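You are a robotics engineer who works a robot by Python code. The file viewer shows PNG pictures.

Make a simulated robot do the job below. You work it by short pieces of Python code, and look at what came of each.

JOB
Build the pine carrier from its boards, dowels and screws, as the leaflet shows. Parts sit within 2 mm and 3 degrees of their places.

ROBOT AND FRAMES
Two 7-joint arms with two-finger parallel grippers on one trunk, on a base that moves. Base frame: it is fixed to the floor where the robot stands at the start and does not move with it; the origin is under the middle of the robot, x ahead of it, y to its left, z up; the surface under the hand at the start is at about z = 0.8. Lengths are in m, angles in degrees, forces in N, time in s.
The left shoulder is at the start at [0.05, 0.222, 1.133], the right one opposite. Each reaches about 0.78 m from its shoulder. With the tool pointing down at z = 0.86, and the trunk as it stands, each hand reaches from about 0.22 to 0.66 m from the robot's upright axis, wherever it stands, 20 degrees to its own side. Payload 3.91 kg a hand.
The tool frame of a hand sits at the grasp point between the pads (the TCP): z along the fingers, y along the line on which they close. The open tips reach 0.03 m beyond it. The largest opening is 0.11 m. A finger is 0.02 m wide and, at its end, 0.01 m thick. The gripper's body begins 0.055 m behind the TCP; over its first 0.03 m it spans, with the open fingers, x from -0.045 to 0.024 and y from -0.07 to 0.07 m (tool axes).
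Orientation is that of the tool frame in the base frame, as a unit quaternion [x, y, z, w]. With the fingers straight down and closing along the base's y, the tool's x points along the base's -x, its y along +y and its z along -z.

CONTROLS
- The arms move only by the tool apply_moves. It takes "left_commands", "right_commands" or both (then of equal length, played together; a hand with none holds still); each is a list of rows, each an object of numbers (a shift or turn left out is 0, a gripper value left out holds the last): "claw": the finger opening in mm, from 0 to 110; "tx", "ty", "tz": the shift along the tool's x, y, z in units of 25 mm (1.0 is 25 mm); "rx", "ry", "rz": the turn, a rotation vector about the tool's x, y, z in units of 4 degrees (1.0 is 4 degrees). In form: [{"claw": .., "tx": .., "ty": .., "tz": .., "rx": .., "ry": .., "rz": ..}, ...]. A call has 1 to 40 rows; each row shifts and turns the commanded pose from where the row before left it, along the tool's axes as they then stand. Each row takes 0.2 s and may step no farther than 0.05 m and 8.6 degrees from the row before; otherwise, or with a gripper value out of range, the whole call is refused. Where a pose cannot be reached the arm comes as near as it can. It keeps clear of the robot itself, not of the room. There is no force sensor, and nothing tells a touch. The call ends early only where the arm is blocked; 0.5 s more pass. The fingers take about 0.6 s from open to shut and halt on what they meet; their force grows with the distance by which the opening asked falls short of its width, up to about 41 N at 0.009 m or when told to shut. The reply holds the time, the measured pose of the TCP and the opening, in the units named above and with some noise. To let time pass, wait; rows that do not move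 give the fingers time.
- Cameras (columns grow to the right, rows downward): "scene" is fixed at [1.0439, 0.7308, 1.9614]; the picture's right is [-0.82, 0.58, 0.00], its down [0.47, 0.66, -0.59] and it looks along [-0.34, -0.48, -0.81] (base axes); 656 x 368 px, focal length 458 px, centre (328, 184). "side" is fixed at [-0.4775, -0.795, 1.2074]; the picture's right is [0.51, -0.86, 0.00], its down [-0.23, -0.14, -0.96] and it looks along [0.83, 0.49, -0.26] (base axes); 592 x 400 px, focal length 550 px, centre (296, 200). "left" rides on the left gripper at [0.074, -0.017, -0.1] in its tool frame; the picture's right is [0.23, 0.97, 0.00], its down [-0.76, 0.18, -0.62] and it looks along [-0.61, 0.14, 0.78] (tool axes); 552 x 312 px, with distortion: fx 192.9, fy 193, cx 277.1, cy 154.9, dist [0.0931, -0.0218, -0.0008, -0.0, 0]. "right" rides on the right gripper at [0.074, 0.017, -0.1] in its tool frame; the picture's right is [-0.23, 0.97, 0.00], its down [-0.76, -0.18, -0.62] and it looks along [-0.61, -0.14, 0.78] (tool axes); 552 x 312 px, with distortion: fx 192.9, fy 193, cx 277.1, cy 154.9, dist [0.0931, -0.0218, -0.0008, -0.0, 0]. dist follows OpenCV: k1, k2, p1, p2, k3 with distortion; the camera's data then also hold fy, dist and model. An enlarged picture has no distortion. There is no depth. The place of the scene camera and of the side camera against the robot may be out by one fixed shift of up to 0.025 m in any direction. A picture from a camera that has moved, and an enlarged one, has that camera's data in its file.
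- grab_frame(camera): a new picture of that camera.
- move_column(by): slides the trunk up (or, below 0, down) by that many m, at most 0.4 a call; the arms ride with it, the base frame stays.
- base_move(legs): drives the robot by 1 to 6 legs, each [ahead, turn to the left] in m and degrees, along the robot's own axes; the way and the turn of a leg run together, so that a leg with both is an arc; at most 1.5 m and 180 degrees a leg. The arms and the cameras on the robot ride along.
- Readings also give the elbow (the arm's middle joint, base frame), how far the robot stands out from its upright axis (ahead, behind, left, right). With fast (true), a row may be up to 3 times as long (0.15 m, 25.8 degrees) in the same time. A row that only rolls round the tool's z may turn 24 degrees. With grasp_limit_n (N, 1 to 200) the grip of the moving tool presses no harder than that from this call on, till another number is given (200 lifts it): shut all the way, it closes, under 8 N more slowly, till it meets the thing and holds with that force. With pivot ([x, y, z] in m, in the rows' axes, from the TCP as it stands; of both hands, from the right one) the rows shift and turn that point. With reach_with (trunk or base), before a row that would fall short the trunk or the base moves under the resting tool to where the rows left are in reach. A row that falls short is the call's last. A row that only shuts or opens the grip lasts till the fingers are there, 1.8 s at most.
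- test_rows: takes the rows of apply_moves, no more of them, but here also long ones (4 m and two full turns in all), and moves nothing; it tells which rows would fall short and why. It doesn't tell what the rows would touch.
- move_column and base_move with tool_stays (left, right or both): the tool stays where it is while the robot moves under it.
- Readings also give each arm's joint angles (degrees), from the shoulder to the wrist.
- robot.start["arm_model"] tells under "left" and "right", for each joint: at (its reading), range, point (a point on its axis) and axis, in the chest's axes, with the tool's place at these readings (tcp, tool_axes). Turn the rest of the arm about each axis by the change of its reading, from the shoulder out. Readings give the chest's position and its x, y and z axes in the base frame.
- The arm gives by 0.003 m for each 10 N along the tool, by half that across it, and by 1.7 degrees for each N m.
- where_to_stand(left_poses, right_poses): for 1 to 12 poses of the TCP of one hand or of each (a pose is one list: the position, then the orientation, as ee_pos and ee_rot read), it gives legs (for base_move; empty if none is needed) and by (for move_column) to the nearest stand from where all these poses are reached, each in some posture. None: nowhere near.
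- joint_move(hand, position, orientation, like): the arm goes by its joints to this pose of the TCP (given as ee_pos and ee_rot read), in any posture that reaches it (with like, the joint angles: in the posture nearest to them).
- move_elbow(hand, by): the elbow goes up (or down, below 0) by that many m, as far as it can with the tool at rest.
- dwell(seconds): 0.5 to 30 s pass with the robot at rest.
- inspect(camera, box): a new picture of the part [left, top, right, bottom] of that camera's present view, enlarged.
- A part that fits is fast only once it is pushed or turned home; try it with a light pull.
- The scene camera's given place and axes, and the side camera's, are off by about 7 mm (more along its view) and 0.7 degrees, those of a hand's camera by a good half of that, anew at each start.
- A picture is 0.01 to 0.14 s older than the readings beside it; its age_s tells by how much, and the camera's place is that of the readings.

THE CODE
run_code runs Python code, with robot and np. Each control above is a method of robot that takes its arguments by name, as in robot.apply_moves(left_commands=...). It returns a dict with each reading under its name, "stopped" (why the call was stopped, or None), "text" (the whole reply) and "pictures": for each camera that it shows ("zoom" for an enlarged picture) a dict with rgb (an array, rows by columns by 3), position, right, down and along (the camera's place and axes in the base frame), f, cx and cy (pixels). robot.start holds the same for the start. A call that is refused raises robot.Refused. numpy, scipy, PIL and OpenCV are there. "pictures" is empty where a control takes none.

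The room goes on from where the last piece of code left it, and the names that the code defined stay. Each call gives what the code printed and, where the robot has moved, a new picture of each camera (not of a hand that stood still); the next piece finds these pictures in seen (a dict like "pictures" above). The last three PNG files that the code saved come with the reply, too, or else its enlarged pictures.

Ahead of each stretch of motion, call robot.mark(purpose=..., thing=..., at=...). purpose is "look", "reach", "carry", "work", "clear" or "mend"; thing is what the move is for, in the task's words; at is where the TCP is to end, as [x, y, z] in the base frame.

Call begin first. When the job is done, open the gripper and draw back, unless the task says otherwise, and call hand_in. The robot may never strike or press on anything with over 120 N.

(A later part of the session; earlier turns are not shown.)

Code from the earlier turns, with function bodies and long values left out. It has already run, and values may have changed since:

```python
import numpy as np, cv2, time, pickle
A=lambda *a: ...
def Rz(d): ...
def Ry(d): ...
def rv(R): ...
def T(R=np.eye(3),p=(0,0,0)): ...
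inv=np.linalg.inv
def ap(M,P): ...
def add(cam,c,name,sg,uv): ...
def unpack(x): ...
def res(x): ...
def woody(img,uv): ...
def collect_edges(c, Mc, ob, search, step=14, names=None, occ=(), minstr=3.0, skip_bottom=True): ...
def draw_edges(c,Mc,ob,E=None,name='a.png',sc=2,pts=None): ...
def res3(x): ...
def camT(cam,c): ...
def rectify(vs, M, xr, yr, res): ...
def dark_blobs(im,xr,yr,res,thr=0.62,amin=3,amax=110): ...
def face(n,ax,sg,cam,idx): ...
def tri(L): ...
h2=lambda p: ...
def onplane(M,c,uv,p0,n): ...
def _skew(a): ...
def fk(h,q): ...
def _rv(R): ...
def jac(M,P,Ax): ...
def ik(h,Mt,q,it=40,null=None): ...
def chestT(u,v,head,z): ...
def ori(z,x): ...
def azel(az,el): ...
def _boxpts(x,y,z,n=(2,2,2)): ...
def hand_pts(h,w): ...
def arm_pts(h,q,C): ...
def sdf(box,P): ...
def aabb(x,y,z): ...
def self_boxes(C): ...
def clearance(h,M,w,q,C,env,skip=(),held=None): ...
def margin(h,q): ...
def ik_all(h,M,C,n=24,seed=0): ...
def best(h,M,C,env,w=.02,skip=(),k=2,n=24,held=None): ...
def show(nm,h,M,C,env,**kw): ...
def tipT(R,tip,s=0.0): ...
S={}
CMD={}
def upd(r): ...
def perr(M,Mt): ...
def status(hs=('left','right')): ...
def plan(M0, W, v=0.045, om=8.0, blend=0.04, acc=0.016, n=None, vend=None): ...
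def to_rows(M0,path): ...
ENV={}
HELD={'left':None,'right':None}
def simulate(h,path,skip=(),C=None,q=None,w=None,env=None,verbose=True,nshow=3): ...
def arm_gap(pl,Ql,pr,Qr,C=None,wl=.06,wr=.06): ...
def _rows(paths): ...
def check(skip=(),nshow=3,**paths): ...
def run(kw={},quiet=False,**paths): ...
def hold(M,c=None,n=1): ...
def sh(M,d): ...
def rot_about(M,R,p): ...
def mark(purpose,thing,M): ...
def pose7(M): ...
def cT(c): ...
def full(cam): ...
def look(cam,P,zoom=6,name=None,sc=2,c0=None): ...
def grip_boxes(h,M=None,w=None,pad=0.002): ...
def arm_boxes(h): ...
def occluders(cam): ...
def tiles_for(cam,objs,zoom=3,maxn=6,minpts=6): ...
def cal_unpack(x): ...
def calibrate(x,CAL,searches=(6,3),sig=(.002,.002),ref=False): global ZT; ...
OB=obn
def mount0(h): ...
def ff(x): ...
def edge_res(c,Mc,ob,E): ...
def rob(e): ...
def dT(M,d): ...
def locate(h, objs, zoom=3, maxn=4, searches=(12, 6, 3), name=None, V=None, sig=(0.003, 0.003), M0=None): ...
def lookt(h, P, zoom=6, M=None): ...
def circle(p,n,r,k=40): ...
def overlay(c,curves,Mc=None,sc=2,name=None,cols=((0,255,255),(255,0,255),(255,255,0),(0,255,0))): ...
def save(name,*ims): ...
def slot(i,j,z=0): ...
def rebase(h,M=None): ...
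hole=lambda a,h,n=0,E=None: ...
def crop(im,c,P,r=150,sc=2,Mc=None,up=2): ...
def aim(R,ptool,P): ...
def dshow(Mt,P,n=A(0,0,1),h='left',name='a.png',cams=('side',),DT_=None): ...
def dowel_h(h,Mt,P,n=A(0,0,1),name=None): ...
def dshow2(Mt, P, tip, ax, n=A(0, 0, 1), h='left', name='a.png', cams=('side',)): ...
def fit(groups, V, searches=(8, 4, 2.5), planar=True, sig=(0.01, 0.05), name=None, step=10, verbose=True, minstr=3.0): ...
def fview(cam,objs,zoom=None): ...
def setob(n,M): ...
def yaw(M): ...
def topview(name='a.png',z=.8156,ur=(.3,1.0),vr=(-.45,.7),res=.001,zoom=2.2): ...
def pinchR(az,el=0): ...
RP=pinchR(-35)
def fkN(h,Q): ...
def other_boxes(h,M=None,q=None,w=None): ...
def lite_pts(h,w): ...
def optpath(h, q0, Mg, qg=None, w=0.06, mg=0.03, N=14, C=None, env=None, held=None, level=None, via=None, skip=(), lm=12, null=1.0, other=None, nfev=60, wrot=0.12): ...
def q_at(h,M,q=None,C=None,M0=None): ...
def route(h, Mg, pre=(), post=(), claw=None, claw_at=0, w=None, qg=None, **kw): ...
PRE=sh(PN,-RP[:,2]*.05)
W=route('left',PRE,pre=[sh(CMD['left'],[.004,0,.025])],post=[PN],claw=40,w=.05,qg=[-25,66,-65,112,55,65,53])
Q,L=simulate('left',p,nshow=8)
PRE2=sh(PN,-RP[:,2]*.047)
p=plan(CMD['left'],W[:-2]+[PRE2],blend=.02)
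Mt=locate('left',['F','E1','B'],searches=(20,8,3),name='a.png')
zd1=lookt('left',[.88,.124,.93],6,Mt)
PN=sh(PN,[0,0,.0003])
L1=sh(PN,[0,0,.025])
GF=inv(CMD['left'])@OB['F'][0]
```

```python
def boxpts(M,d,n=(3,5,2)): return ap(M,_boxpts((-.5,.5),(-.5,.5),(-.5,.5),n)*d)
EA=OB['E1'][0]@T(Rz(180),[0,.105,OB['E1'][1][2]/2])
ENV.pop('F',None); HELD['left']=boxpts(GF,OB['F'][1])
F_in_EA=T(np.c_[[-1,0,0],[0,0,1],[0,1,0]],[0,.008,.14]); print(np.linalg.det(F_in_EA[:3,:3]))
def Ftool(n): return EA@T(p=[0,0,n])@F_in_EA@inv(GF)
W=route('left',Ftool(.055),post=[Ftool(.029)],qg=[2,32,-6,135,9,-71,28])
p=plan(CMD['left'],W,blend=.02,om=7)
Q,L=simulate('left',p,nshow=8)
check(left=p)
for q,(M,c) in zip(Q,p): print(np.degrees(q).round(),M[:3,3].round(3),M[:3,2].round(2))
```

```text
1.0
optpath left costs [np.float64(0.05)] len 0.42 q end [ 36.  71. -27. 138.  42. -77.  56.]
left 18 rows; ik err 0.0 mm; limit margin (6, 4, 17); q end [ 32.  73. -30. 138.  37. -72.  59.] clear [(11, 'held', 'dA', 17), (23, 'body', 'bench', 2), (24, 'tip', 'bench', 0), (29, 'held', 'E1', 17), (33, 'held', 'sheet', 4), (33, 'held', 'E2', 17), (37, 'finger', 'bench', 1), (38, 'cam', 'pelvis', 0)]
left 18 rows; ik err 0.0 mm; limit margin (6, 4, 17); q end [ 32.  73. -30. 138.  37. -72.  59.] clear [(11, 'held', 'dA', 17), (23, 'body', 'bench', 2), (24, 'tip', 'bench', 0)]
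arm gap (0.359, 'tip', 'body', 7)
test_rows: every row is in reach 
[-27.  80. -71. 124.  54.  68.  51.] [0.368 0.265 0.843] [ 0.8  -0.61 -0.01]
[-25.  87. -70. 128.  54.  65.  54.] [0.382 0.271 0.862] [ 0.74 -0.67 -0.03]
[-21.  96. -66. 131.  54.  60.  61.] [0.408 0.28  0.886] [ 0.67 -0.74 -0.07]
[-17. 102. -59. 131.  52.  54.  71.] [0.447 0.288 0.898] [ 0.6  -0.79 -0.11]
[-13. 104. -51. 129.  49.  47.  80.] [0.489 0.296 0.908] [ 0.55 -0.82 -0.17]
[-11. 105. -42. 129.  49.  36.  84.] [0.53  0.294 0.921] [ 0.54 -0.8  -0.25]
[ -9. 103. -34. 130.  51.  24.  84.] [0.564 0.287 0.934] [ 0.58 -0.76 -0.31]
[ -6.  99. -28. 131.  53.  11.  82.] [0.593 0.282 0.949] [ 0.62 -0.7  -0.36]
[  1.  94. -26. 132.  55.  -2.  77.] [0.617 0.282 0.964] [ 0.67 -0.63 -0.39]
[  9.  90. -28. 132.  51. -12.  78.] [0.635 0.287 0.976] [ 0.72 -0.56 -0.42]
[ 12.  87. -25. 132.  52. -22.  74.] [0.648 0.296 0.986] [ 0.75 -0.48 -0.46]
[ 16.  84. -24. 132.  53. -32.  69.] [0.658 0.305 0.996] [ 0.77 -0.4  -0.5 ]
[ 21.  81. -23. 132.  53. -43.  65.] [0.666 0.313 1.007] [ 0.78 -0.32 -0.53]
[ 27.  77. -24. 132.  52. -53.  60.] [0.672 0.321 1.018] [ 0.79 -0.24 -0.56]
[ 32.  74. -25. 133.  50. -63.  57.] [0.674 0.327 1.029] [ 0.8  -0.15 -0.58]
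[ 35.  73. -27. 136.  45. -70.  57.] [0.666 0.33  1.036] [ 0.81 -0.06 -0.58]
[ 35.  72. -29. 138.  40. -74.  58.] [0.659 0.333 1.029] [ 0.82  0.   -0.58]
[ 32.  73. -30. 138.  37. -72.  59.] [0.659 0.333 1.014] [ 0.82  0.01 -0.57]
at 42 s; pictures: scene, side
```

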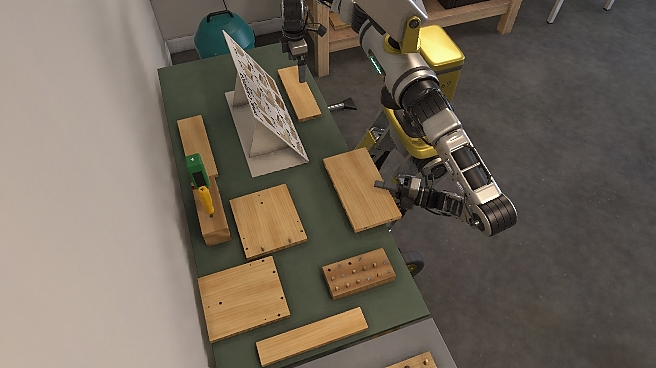

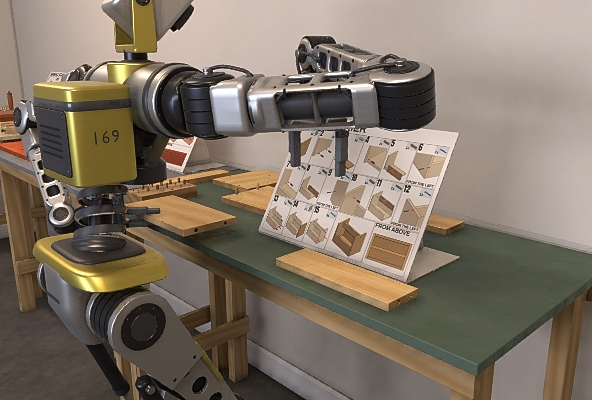

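```python
mark('carry','floor board',Ftool(0))
p=plan(CMD['left'],W[:-1]+[Ftool(.031)],blend=.02,om=7)
run(left=p)
setob('F',CMD['left']@GF)
def rel(n,Mrel,E=None):
    E=EA if E is None else E
    D=inv(E)@OB[n][0]@inv(Mrel); return D
fit([['F']],[fview('scene',['F']),fview('side',['F'])],planar=False,searches=(14,6,3),name='a.png')
fit([['E1']],[fview('scene',['E1']),fview('side',['E1'])])
EA=OB['E1'][0]@T(Rz(180),[0,.105,OB['E1'][1][2]/2])
D=rel('F',F_in_EA); print('holes',ap(D,[[.04,.008,0],[-.04,.008,0]])*1e3,'rot',np.degrees(rv(D[:3,:3])))
```

```text
left joints allow a turn about the tool's z of : [240.0, -200.0]
left [0.6613 0.3333 1.0137] w 15.9 q [ 30.  70. -26. 138.  37. -74.  56.] err mm [ 2.1  0.6 -2.2] deg [-0.03  0.47 -0.04]
chest [0.2139 0.0532 1.1318] head -0.22 t 46.1
fit ['F'] moved mm [ 1.61 -2.66 -1.29] deg [-0.27  0.19 -0.84] n 132 sd [0.1 0.1 0.1 0.5 0.7 1.2]
   med px 0.20, share within 1 px 0.94
fit ['E1'] moved mm [-0.02 -0.02  0.  ] deg [ 0. -0. -0.] n 154 sd [0.  0.  0.  0.  0.  0.6]
   med px 0.12, share within 1 px 1.00
holes [[ 38.9106  10.744   29.839 ]
 [-41.0803  11.9175  29.5741]] rot [ 0.2703 -0.1917 -0.84  ]
at 46 s; pictures: scene, left, side, a.png
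```

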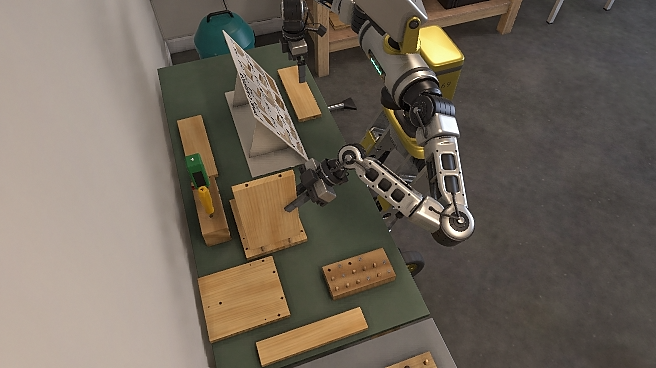

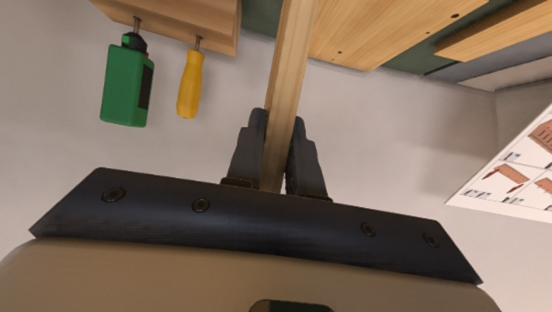

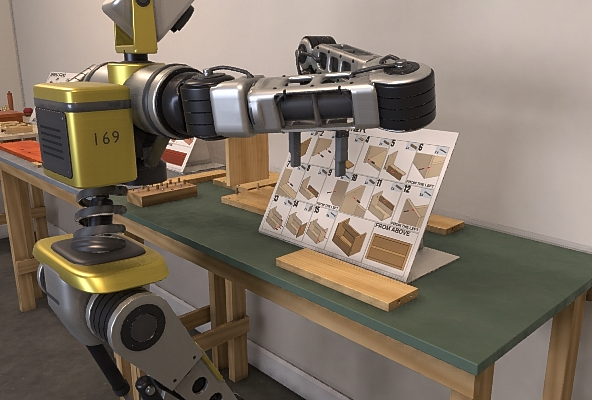

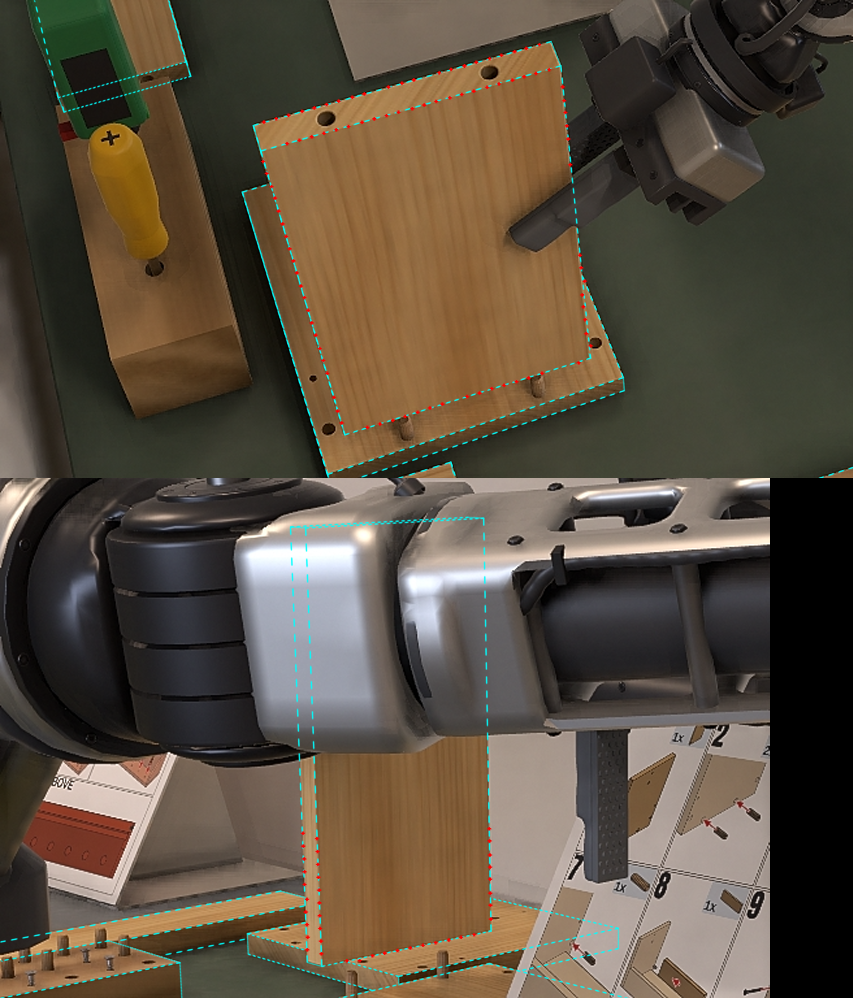

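```python
GF=inv(CMD['left'])@OB['F'][0]
run(left=plan(CMD['left'],[Ftool(.0215)],acc=.004))
setob('F',CMD['left']@GF)
V=[fview('scene',['F']),look('side',hole(0,.008,.04)),look('scene',hole(0,.008,.03))]
for c in V: c['occ']=occluders(c['cam'])
fit([['F']],V,planar=False,searches=(6,3))
D=rel('F',F_in_EA); print('holes',ap(D,[[.04,.008,0],[-.04,.008,0]])*1e3,'rot',np.degrees(rv(D[:3,:3])))
cur=[np.vstack([circle(hole(a,.008,.019),[0,0,1],.003,10) for a in (.04,-.04)]),np.vstack([circle(ap(EA@D,[a,.008,0]),[0,0,1],.004,12) for a in (.04,-.04)])]
save('a.png',overlay(V[1],cur)[200:600],overlay(V[2],cur)[200:600])
```

```text
left joints allow a turn about the tool's z of : [240.0, -190.0]
left [0.6603 0.3338 1.0053] w 15.9 q [ 28.  71. -26. 138.  35. -73.  58.] err mm [ 2.9 -0.3 -2.2] deg [-0.1   0.22 -0.4 ]
chest [0.2138 0.0533 1.1318] head -0.22 t 47.1
fit ['F'] moved mm [ 0.44 -0.42  1.24] deg [ 0.03 -0.28 -0.38] n 188 sd [0.1 0.  0.1 0.3 0.5 0.7]
   med px 0.22, share within 1 px 0.95
holes [[ 38.8735   8.1143  22.5427]
 [-41.1238   8.6434  22.9373]] rot [-0.0198  0.2827 -0.3788]
at 47 s; pictures: scene, left, side, a.png
```

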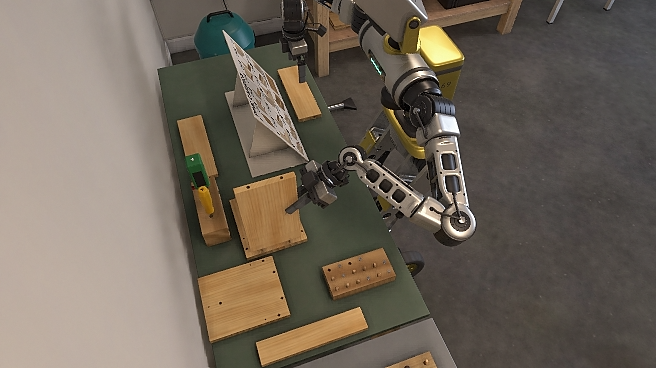

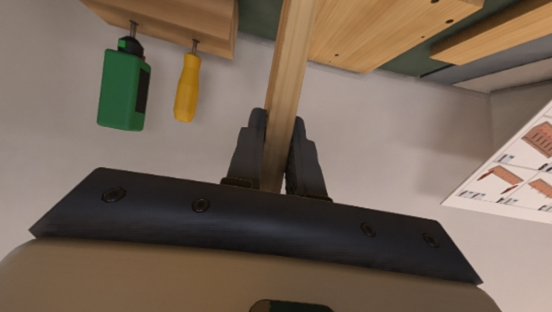

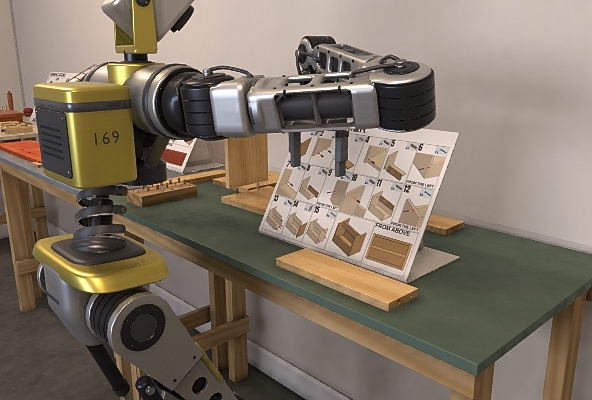

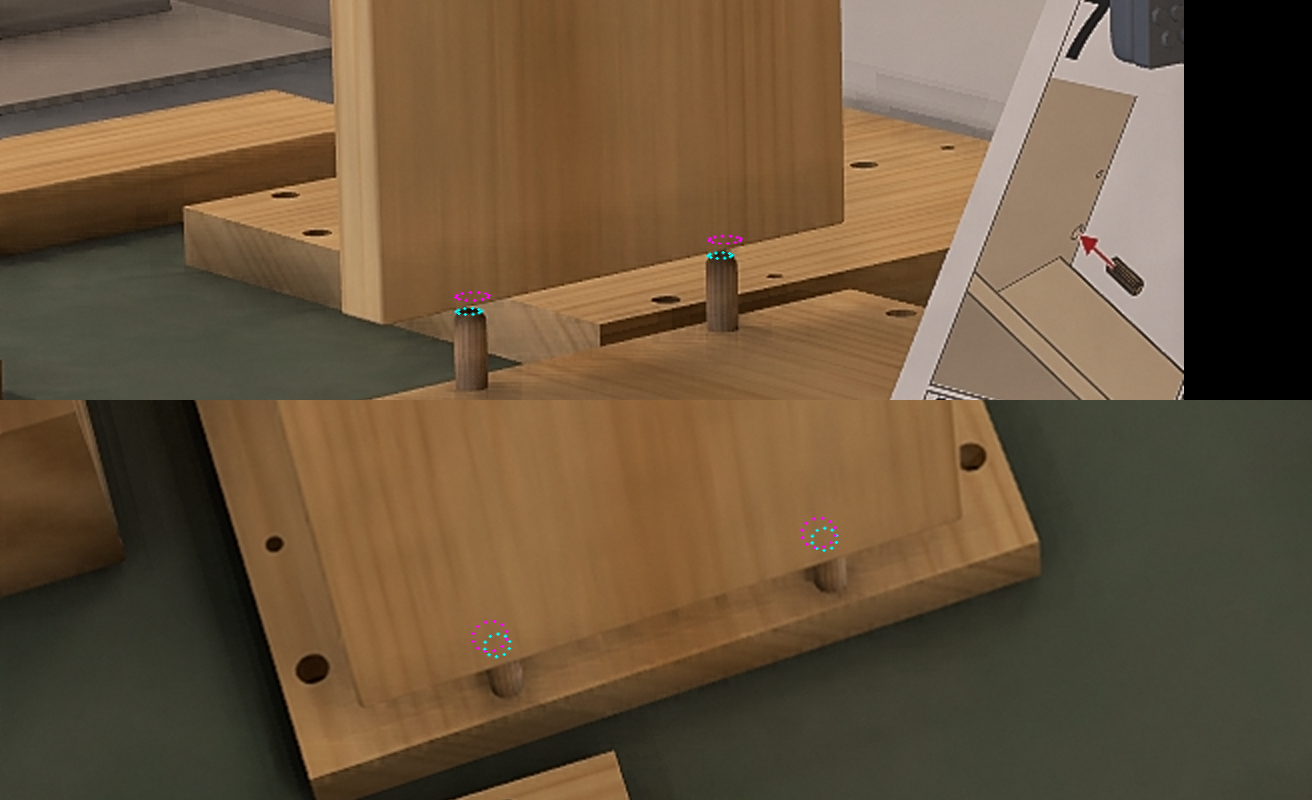

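```python
GF=inv(CMD['left'])@OB['F'][0]
mark('work','floor board',Ftool(.009))
run(left=plan(CMD['left'],[Ftool(.0205)],acc=.004)+plan(Ftool(.0205),[Ftool(.008)],v=.003,acc=.003))
setob('F',sh(CMD['left']@GF,[0,0,.003]))
def fitF():
    V=[fview('scene',['F']),look('side',hole(0,.008,.04)),look('scene',hole(0,.008,.03))]
    for c in V: c['occ']=occluders(c['cam'])
    fit([['F']],V,planar=False,searches=(14,6,3))
    D=rel('F',F_in_EA); print('holes',ap(D,[[.04,.008,0],[-.04,.008,0]])*1e3,'rot',np.degrees(rv(D[:3,:3])))
    save('a.png',draw_edges(V[1],cT(V[1]),OB,None,None)[200:700],overlay(V[2],[])[200:600])
fitF()
```

```text
left joints allow a turn about the tool's z of : [240.0, -190.0]
left [0.657  0.3333 0.997 ] w 15.9 q [ 26.  71. -27. 138.  32. -72.  59.] err mm [-0.1 -0.8  3.9] deg [ 0.07 -0.4  -0.22]
chest [0.2125 0.0506 1.1322] head -0.22 t 48.6
fit ['F'] moved mm [-2.91 -2.75  0.58] deg [ 0.23 -0.54  0.08] n 176 sd [0.1 0.1 0.1 0.3 0.6 0.7]
   med px 0.29, share within 1 px 0.91
holes [[ 41.6364  10.2119  11.211 ]
 [-38.3599  10.1025  11.9704]] rot [-0.2167  0.5437  0.0794]
at 49 s; pictures: scene, left, side, a.png
```

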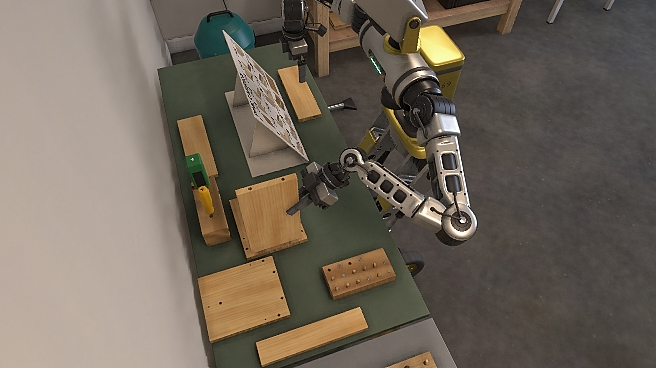

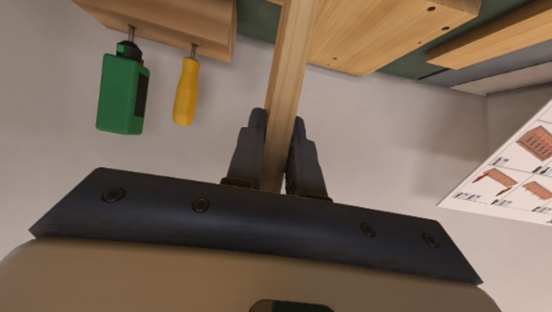

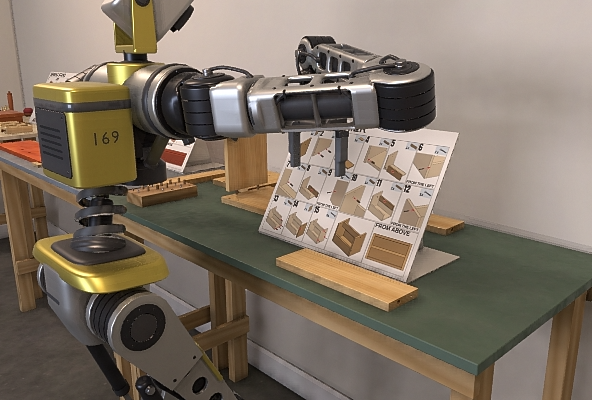

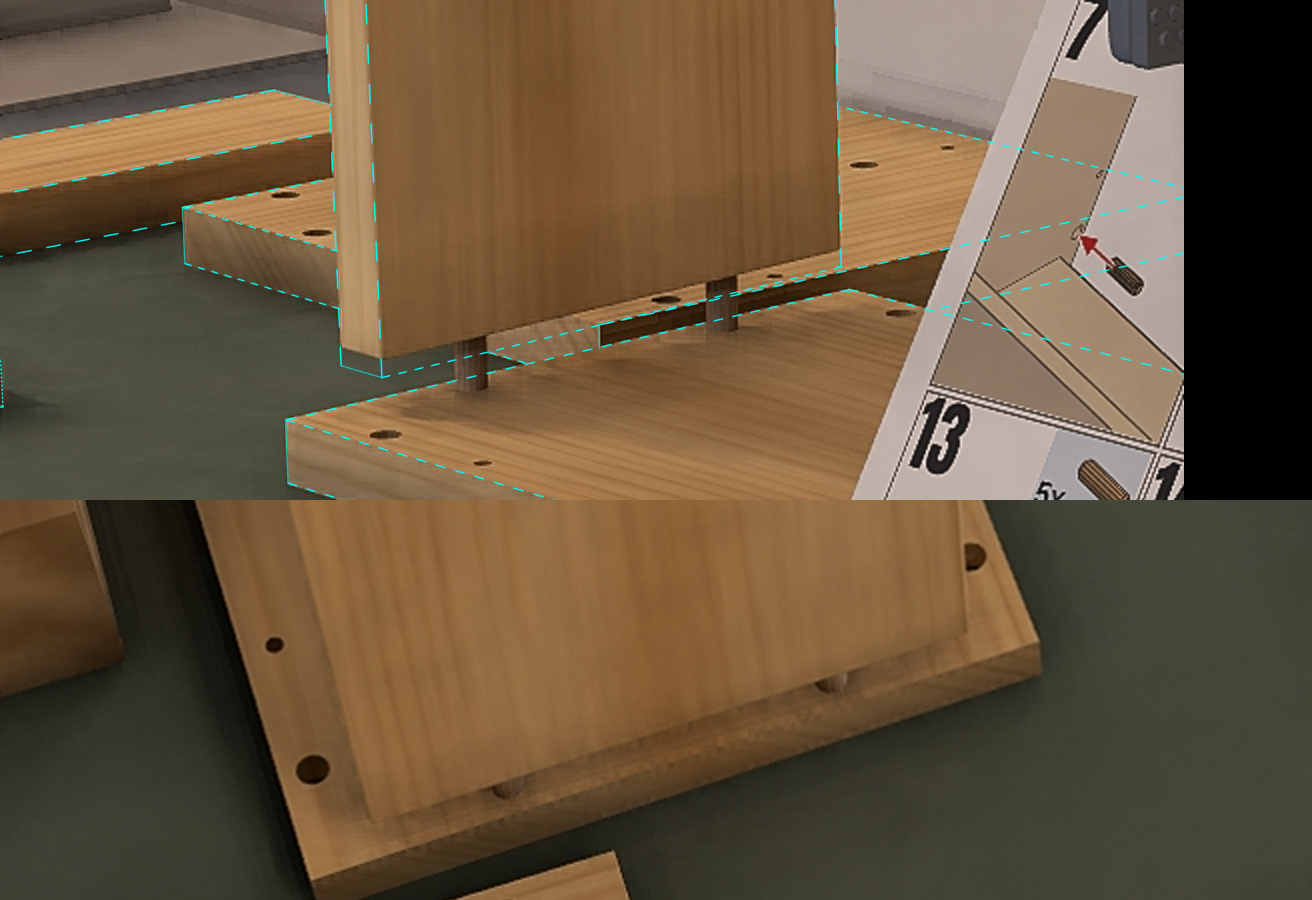

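```python
setob('F',EA@T(p=[0,0,.016])@F_in_EA)
fitF()
print(S['left'][:3,3]-CMD['left'][:3,3])
```

```text
fit ['F'] moved mm [-1.69 -0.36 -0.83] deg [ 0.08 -0.76  0.06] n 192 sd [0.1 0.  0.1 0.3 0.6 0.6]
   med px 0.20, share within 1 px 0.96
holes [[ 39.8403   8.2059  14.6511]
 [-40.1526   8.1184  15.7081]] rot [-0.0646  0.7571  0.0631]
[-0.0001 -0.0008  0.0039]
at 49 s; pictures: a.png
```

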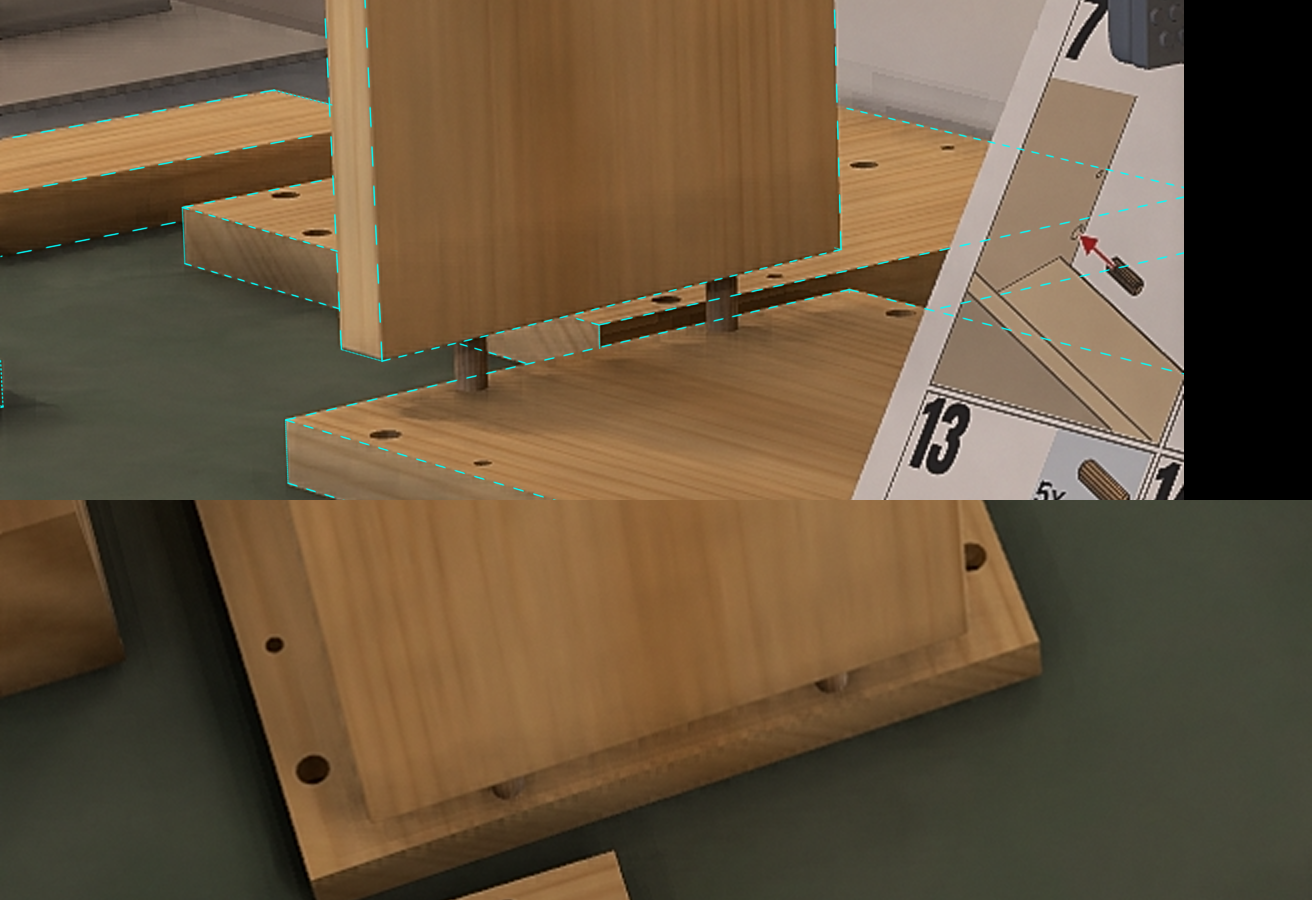

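```python
M1=rot_about(sh(CMD['left'],[0.0008,0,-.007]),Ry(0.8),hole(0,.008,.015))
run(left=plan(CMD['left'],[M1],v=.003,acc=.003))
setob('F',EA@T(p=[0,0,.0125])@F_in_EA)
fitF()
```

```text
left joints allow a turn about the tool's z of : [240.0, -190.0]
left [0.6569 0.334  0.9944] w 15.9 q [ 26.  70. -27. 138.  32. -72.  59.] err mm [-3.3 -0.1  7.4] deg [-0.02 -0.95 -0.37]
chest [0.2122 0.0509 1.1326] head -0.21 t 49.6
fit ['F'] moved mm [-0.93 -0.18  0.53] deg [ 0.01 -0.46  0.07] n 196 sd [0.1 0.1 0.1 0.3 0.6 0.6]
   med px 0.20, share within 1 px 0.93
holes [[ 39.7966   8.2037  12.7087]
 [-40.2007   8.1128  13.3556]] rot [-0.0006  0.4633  0.0651]
at 50 s; pictures: scene, side, a.png
```

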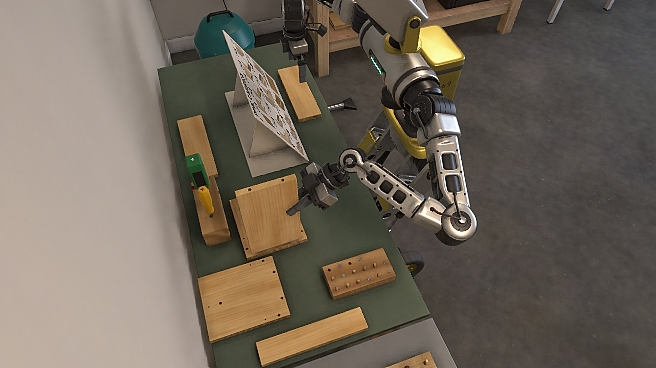

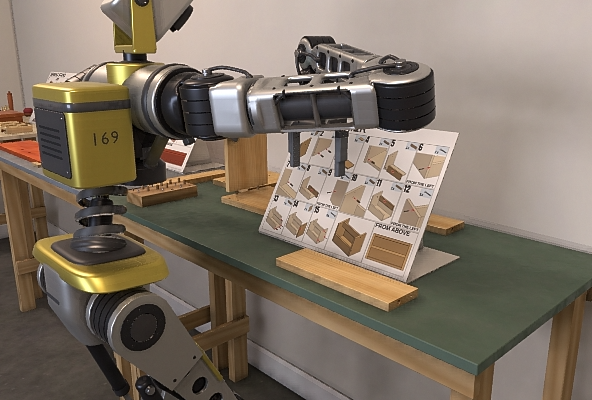

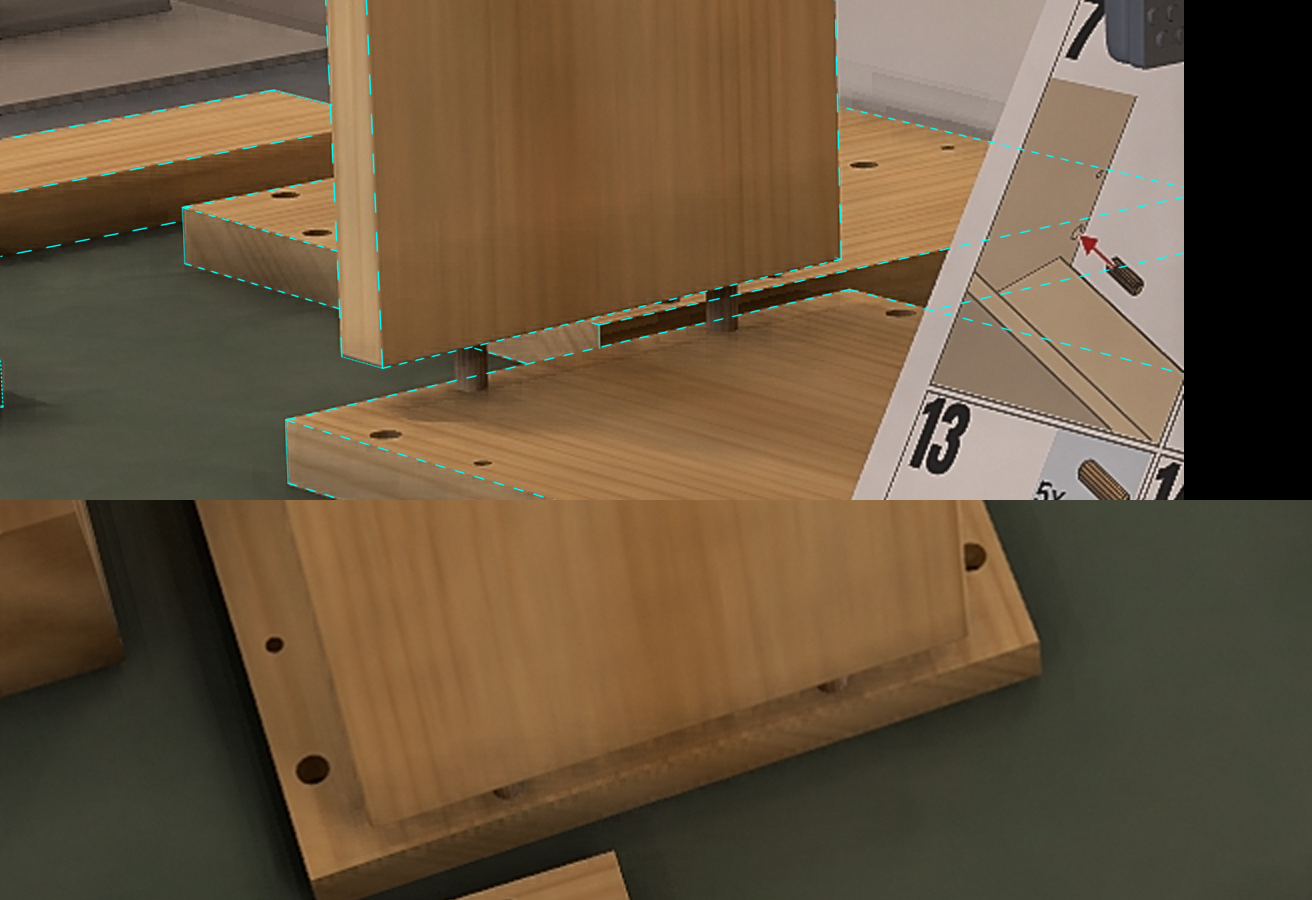

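```python
M2=rot_about(sh(CMD['left'],[-.0052,0,.0085]),Ry(-1.0),CMD['left'][:3,3]+A(-.0052,0,.0085))
mark('clear','floor board',M2)
run(left=plan(CMD['left'],[M2],v=.006,acc=.006)+hold(M2,60))
HELD['left']=None; ENV['F']=OB['F']
r=upd(robot.move_column(by=.1,tool_stays='left')); status()
CMD['right']=S['right'].copy()
fitF()
TOPR=EA[:3,:3]@np.c_[[1,0,0],[0,-1,0],[0,0,-1]]; print(TOPR.round(2))
ftop=ap(OB['F'][0],[0,.14,0]); print(ftop)
TP0=T(TOPR,ftop+[0,0,-.055+.012])
W=route('left',TP0,w=.06,mg=.018,qg=[80,40,-70,90,80,-100,30])
p=plan(CMD['left'],W,blend=.02); check(left=p,nshow=6)
```

```text
left joints allow a turn about the tool's z of : [240.0, -190.0]
left [0.6561 0.3344 0.995 ] w 60.2 q [ 25.  71. -26. 138.  32. -72.  59.] err mm [ 1.2  0.3 -0.5] deg [-0.13  0.13 -0.43]
chest [0.2133 0.0522 1.1317] head -0.22 t 50.4
left [0.6562 0.3351 0.9946] w 60.2 q [ 12.  67. -34. 132.  11. -60.  66.] err mm [ 1.3  1.  -0.9] deg [-0.13  0.13 -0.43]
right [ 0.4984 -0.1683  1.1202] w 110.0 q [  98.   66.  -78.  138.  -74.  100. -106.] err mm [-0.9 -0.1 98.8] deg [ 0.02 -0.11  0.  ]
chest [0.2131 0.0523 1.2313] head -0.22 t 52.6
fit ['F'] moved mm [ 0.11  0.45 -0.03] deg [-0.18 -0.    0.01] n 200 sd [0.1 0.  0.1 0.3 0.7 0.6]
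   med px 0.19, share within 1 px 0.96
holes [[ 39.69     8.19    12.6825]
 [-40.3073   8.0799  13.3241]] rot [0.1751 0.4597 0.0781]
[[-1.   -0.02  0.  ]
 [-0.02  1.    0.  ]
 [-0.    0.   -1.  ]]
[0.724  0.3341 1.1084]
optpath left costs [np.float64(0.093)] len 0.51 q end [  75.   45.  -62.   83.   77. -105.   35.]
left 31 rows; ik err 0.0 mm; limit margin (6, 6, 30); q end [  71.   43.  -55.   83.   73. -109.   34.] clear [(12, 'tip', 'F', 22), (12, 'body', 'F', 30), (16, 'box', 'F', 0), (21, 'finger', 'F', 27), (120, 'tip', 'dA', 3), (127, 'tip', 'E1', 4)]
arm gap (0.267, 'cam', 'body', 15)
test_rows: every row is in reach
at 53 s; pictures: scene, right, left, side, a.png
```

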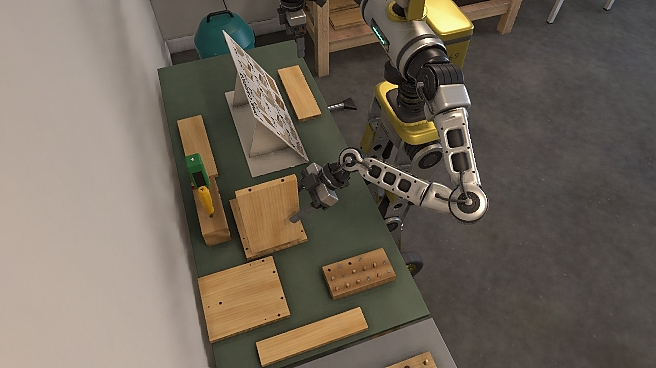

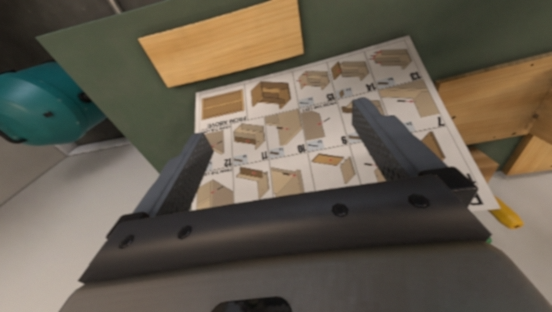

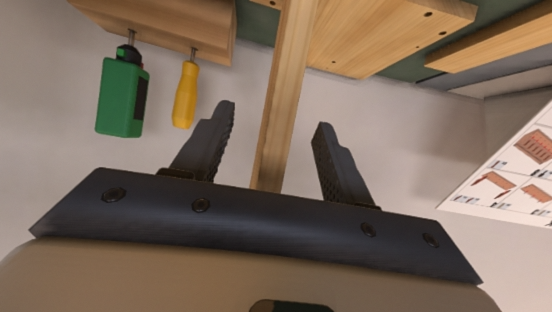

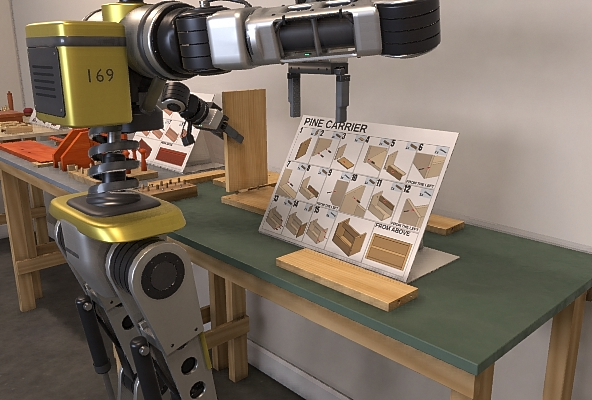

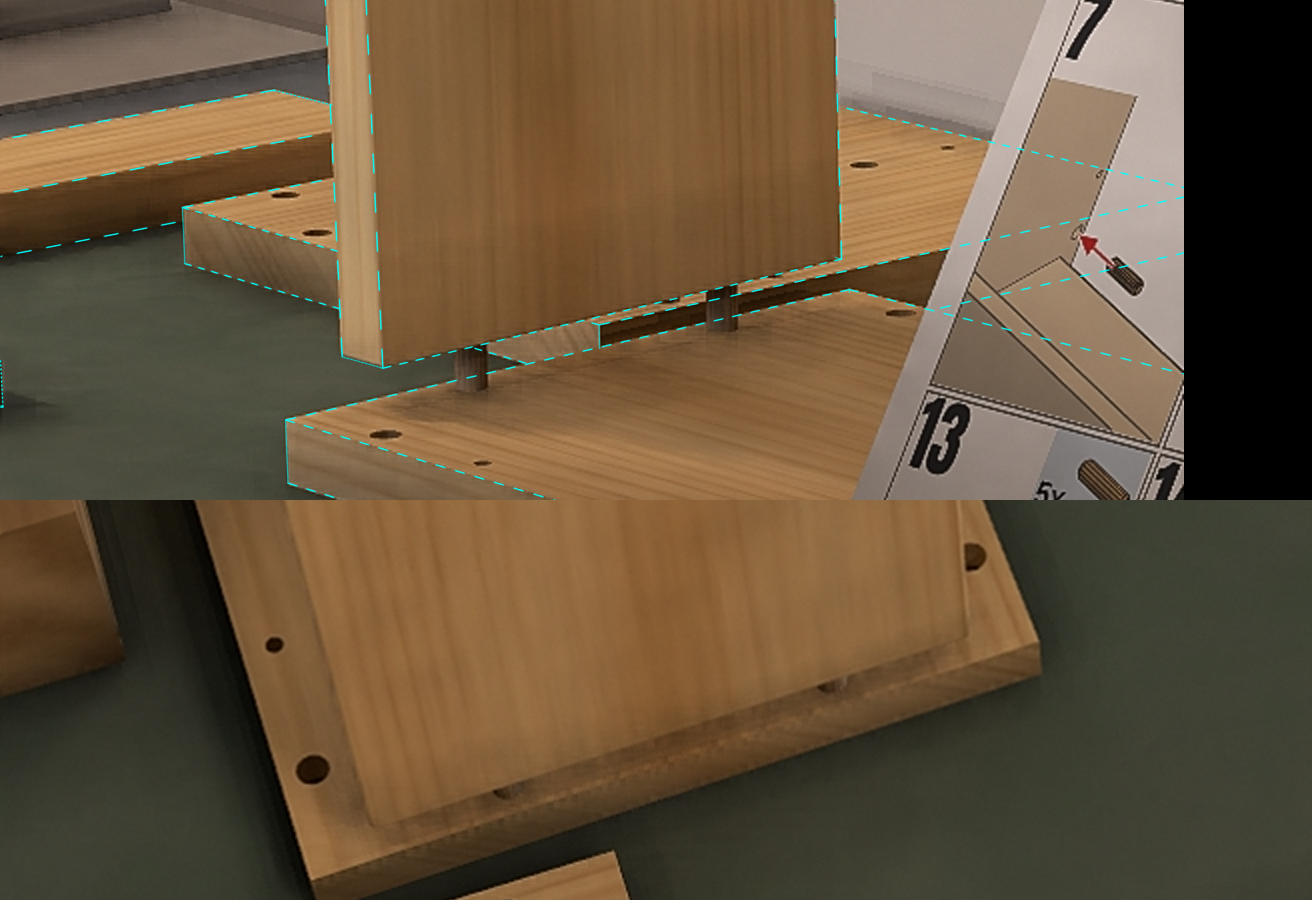

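```python
def Rp(el): return Ry(-(90+el))@TOPR if False else ori(azel(1.2,el),azel(1.2,el-90))
cx=ftop+A(-.073,0,0)
W=[tipT(Rp(-38),[.672,.334,1.03]),tipT(Rp(-52),[.672,.334,1.066]),tipT(Rp(-72),[.69,.334,1.068]),sh(TP0,[0,0,.012]),TP0]
p=plan(CMD['left'],W,blend=.02); check(left=p,nshow=6)
for q in simulate('left',p,verbose=False)[0]: print(np.degrees(q).round())
```

```text
left 10 rows; ik err 0.0 mm; limit margin (2, 6, 8); q end [  67.   41.  -47.   83.   68. -113.   32.] clear [(12, 'body', 'F', 9), (16, 'box', 'F', 0), (21, 'tip', 'F', 2), (150, 'tip', 'yellow', 9), (153, 'tip', 'dA', 0), (169, 'tip', 'E1', 0)]
arm gap (0.364, 'body', 'body', 3)
test_rows: every row is in reach 
[ 14.  69. -33. 134.  15. -63.  65.]
[ 19.  71. -31. 137.  25. -68.  62.]
[ 30.  69. -30. 135.  41. -78.  55.]
[ 40.  64. -30. 130.  52. -89.  50.]
[ 47.  59. -32. 123.  58. -97.  46.]
[  53.   54.  -35.  115.   62. -104.   43.]
[  58.   49.  -37.  106.   64. -110.   40.]
[  62.   44.  -41.   94.   65. -113.   36.]
[  67.   42.  -47.   86.   68. -113.   34.]
[  67.   41.  -47.   83.   68. -113.   32.]
at 53 s; pictures: scene, side
```

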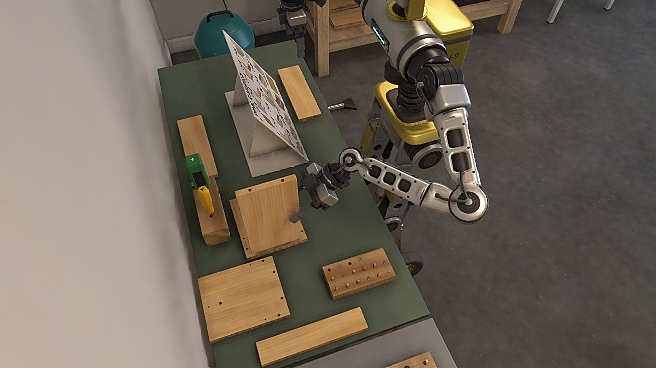

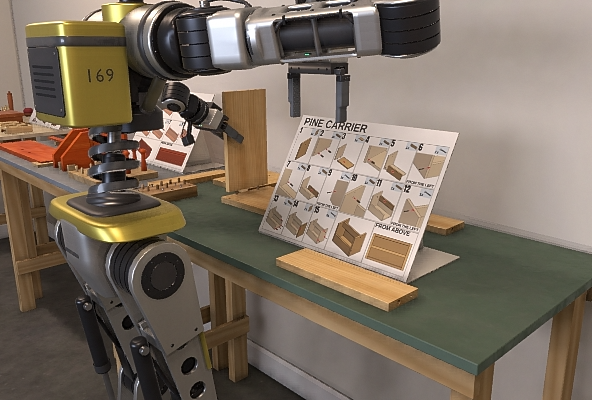

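```python
mark('reach','floor board',TP0)
W[-2]=(W[-2],30)
p=plan(CMD['left'],W,blend=.02); run(left=p)
zz=look('side',ftop,6); zs=look('scene',ftop+[0,0,-.02],6)
cur=[ap(CMD['left'],[[a,b,-.055] for a in (-.024,0,.024) for b in (-.07,-.035,0,.035,.07)]),ap(CMD['left'],[[a,b,.03] for a in (-.01,.01) for b in (-.015,.015)])]
save('a.png',overlay(zz,cur)[100:700],overlay(zs,cur)[100:650])
```

```text
left joints allow a turn about the tool's z of : [200.0, -140.0]
left [0.7241 0.3332 1.0637] w 30.5 q [  70.   43.  -55.   82.   73. -109.   33.] err mm [ 0.1 -0.9 -1.7] deg [ 0.03  0.58 -0.12]
chest [0.2125 0.0522 1.2359] head -0.22 t 55.0
at 55 s; pictures: scene, left, side, a.png
```

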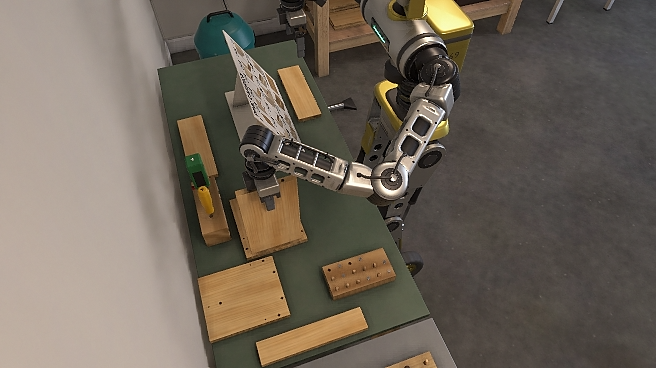

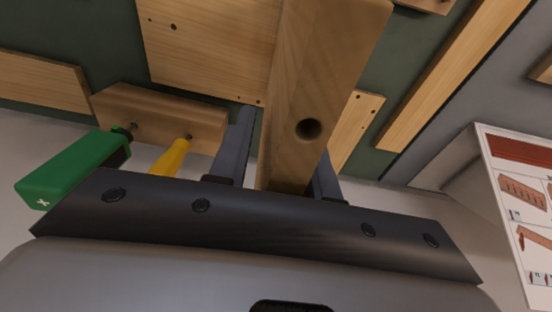

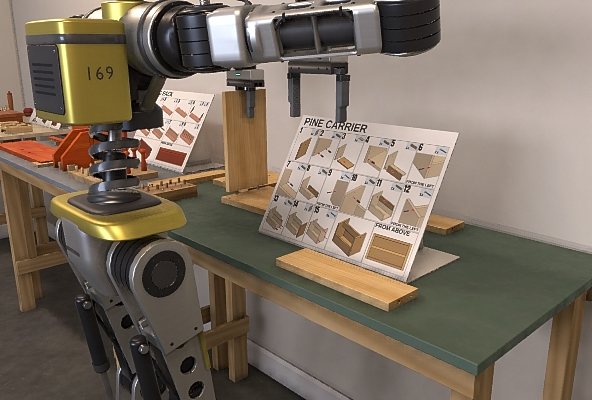

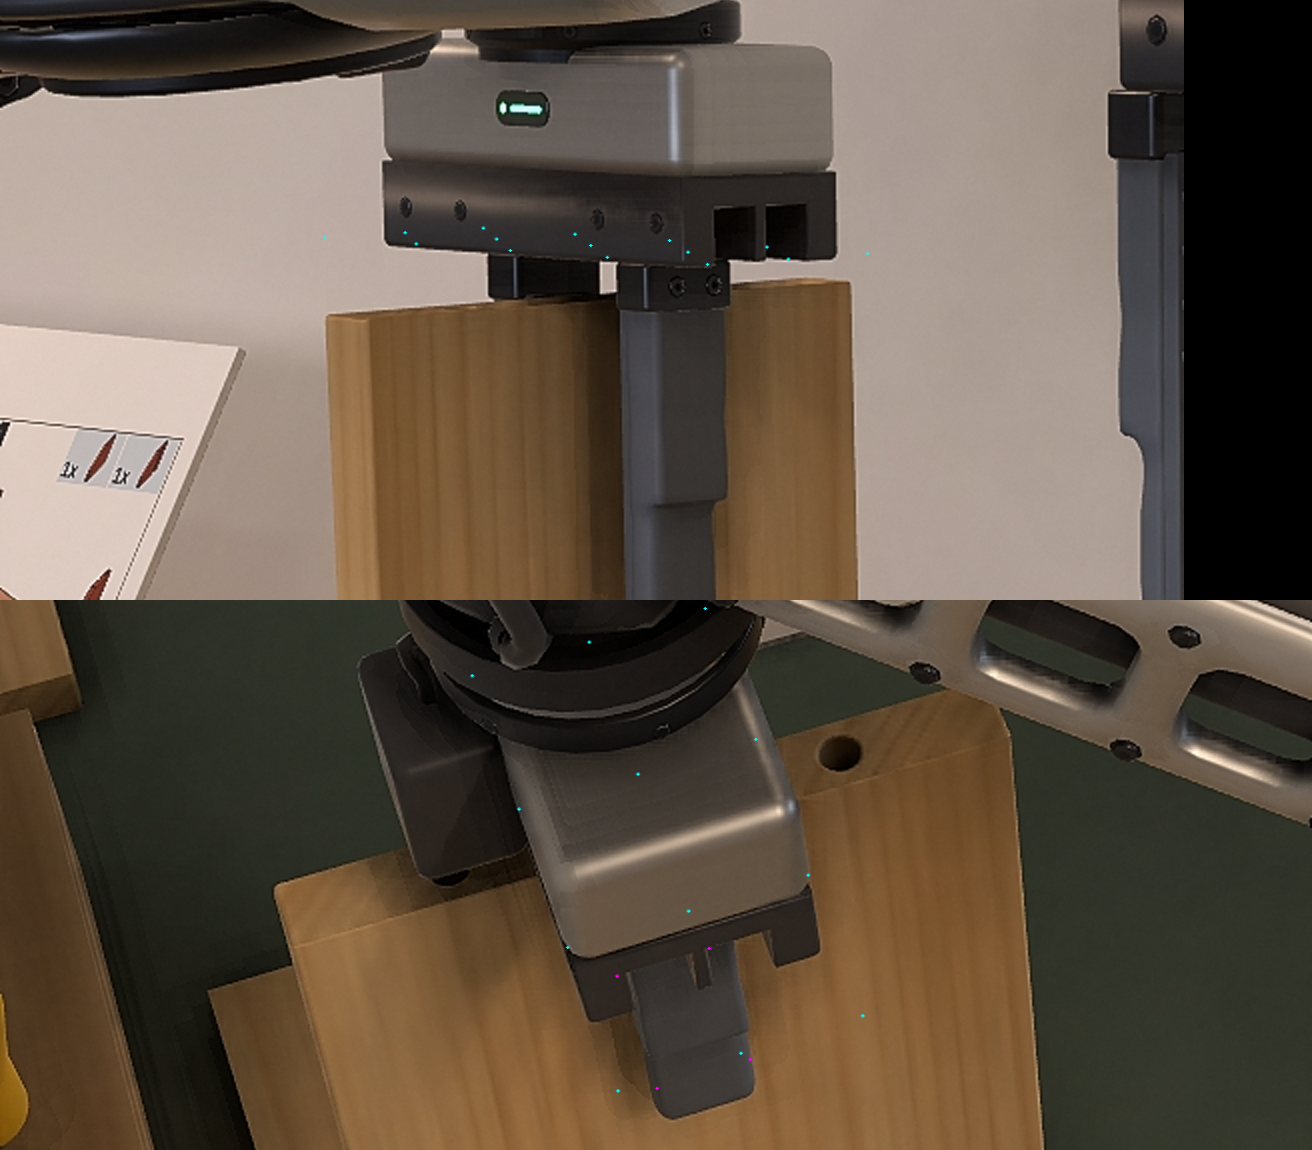

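```python
z_free=S['left'][2,3]-CMD['left'][2,3]
def press_F(dz,guess):
    M=sh(CMD['left'],[0,0,-dz]); run(left=plan(CMD['left'],[M],v=.005,acc=.005))
    lag=S['left'][2,3]-M[2,3]-z_free; g=S['left'][2,3]+.055-.28-EA[2,3]
    print('lag mm %.1f  -> %.0f N; gap by reading %.1f'%(lag*1e3,lag/.0003,g*1e3))
    setob('F',EA@T(p=[0,0,max(g,0)])@F_in_EA); fitF()
mark('work','floor board',sh(TP0,[0,0,-.025]))
press_F(.030,0)
```

```text
left joints allow a turn about the tool's z of : [200.0, -140.0]
left [0.7264 0.3334 1.0517] w 30.5 q [  71.   44.  -59.   82.   74. -104.   34.] err mm [ 2.4 -0.6 16.3] deg [-0.06 -0.36 -0.35]
chest [0.21   0.0505 1.2372] head -0.22 t 56.5
lag mm 18.0  -> 60 N; gap by reading 11.3
fit ['F'] moved mm [-1.27 -0.69 -0.52] deg [ 0.28 -0.58  0.13] n 170 sd [0.1 0.2 0.1 1.6 0.9 0.6]
   med px 0.15, share within 1 px 0.91
holes [[ 39.839    8.09    10.3516]
 [-40.1565   7.9145  11.1763]] rot [-0.2689  0.5904  0.127 ]
at 57 s; pictures: scene, left, side, a.png
```

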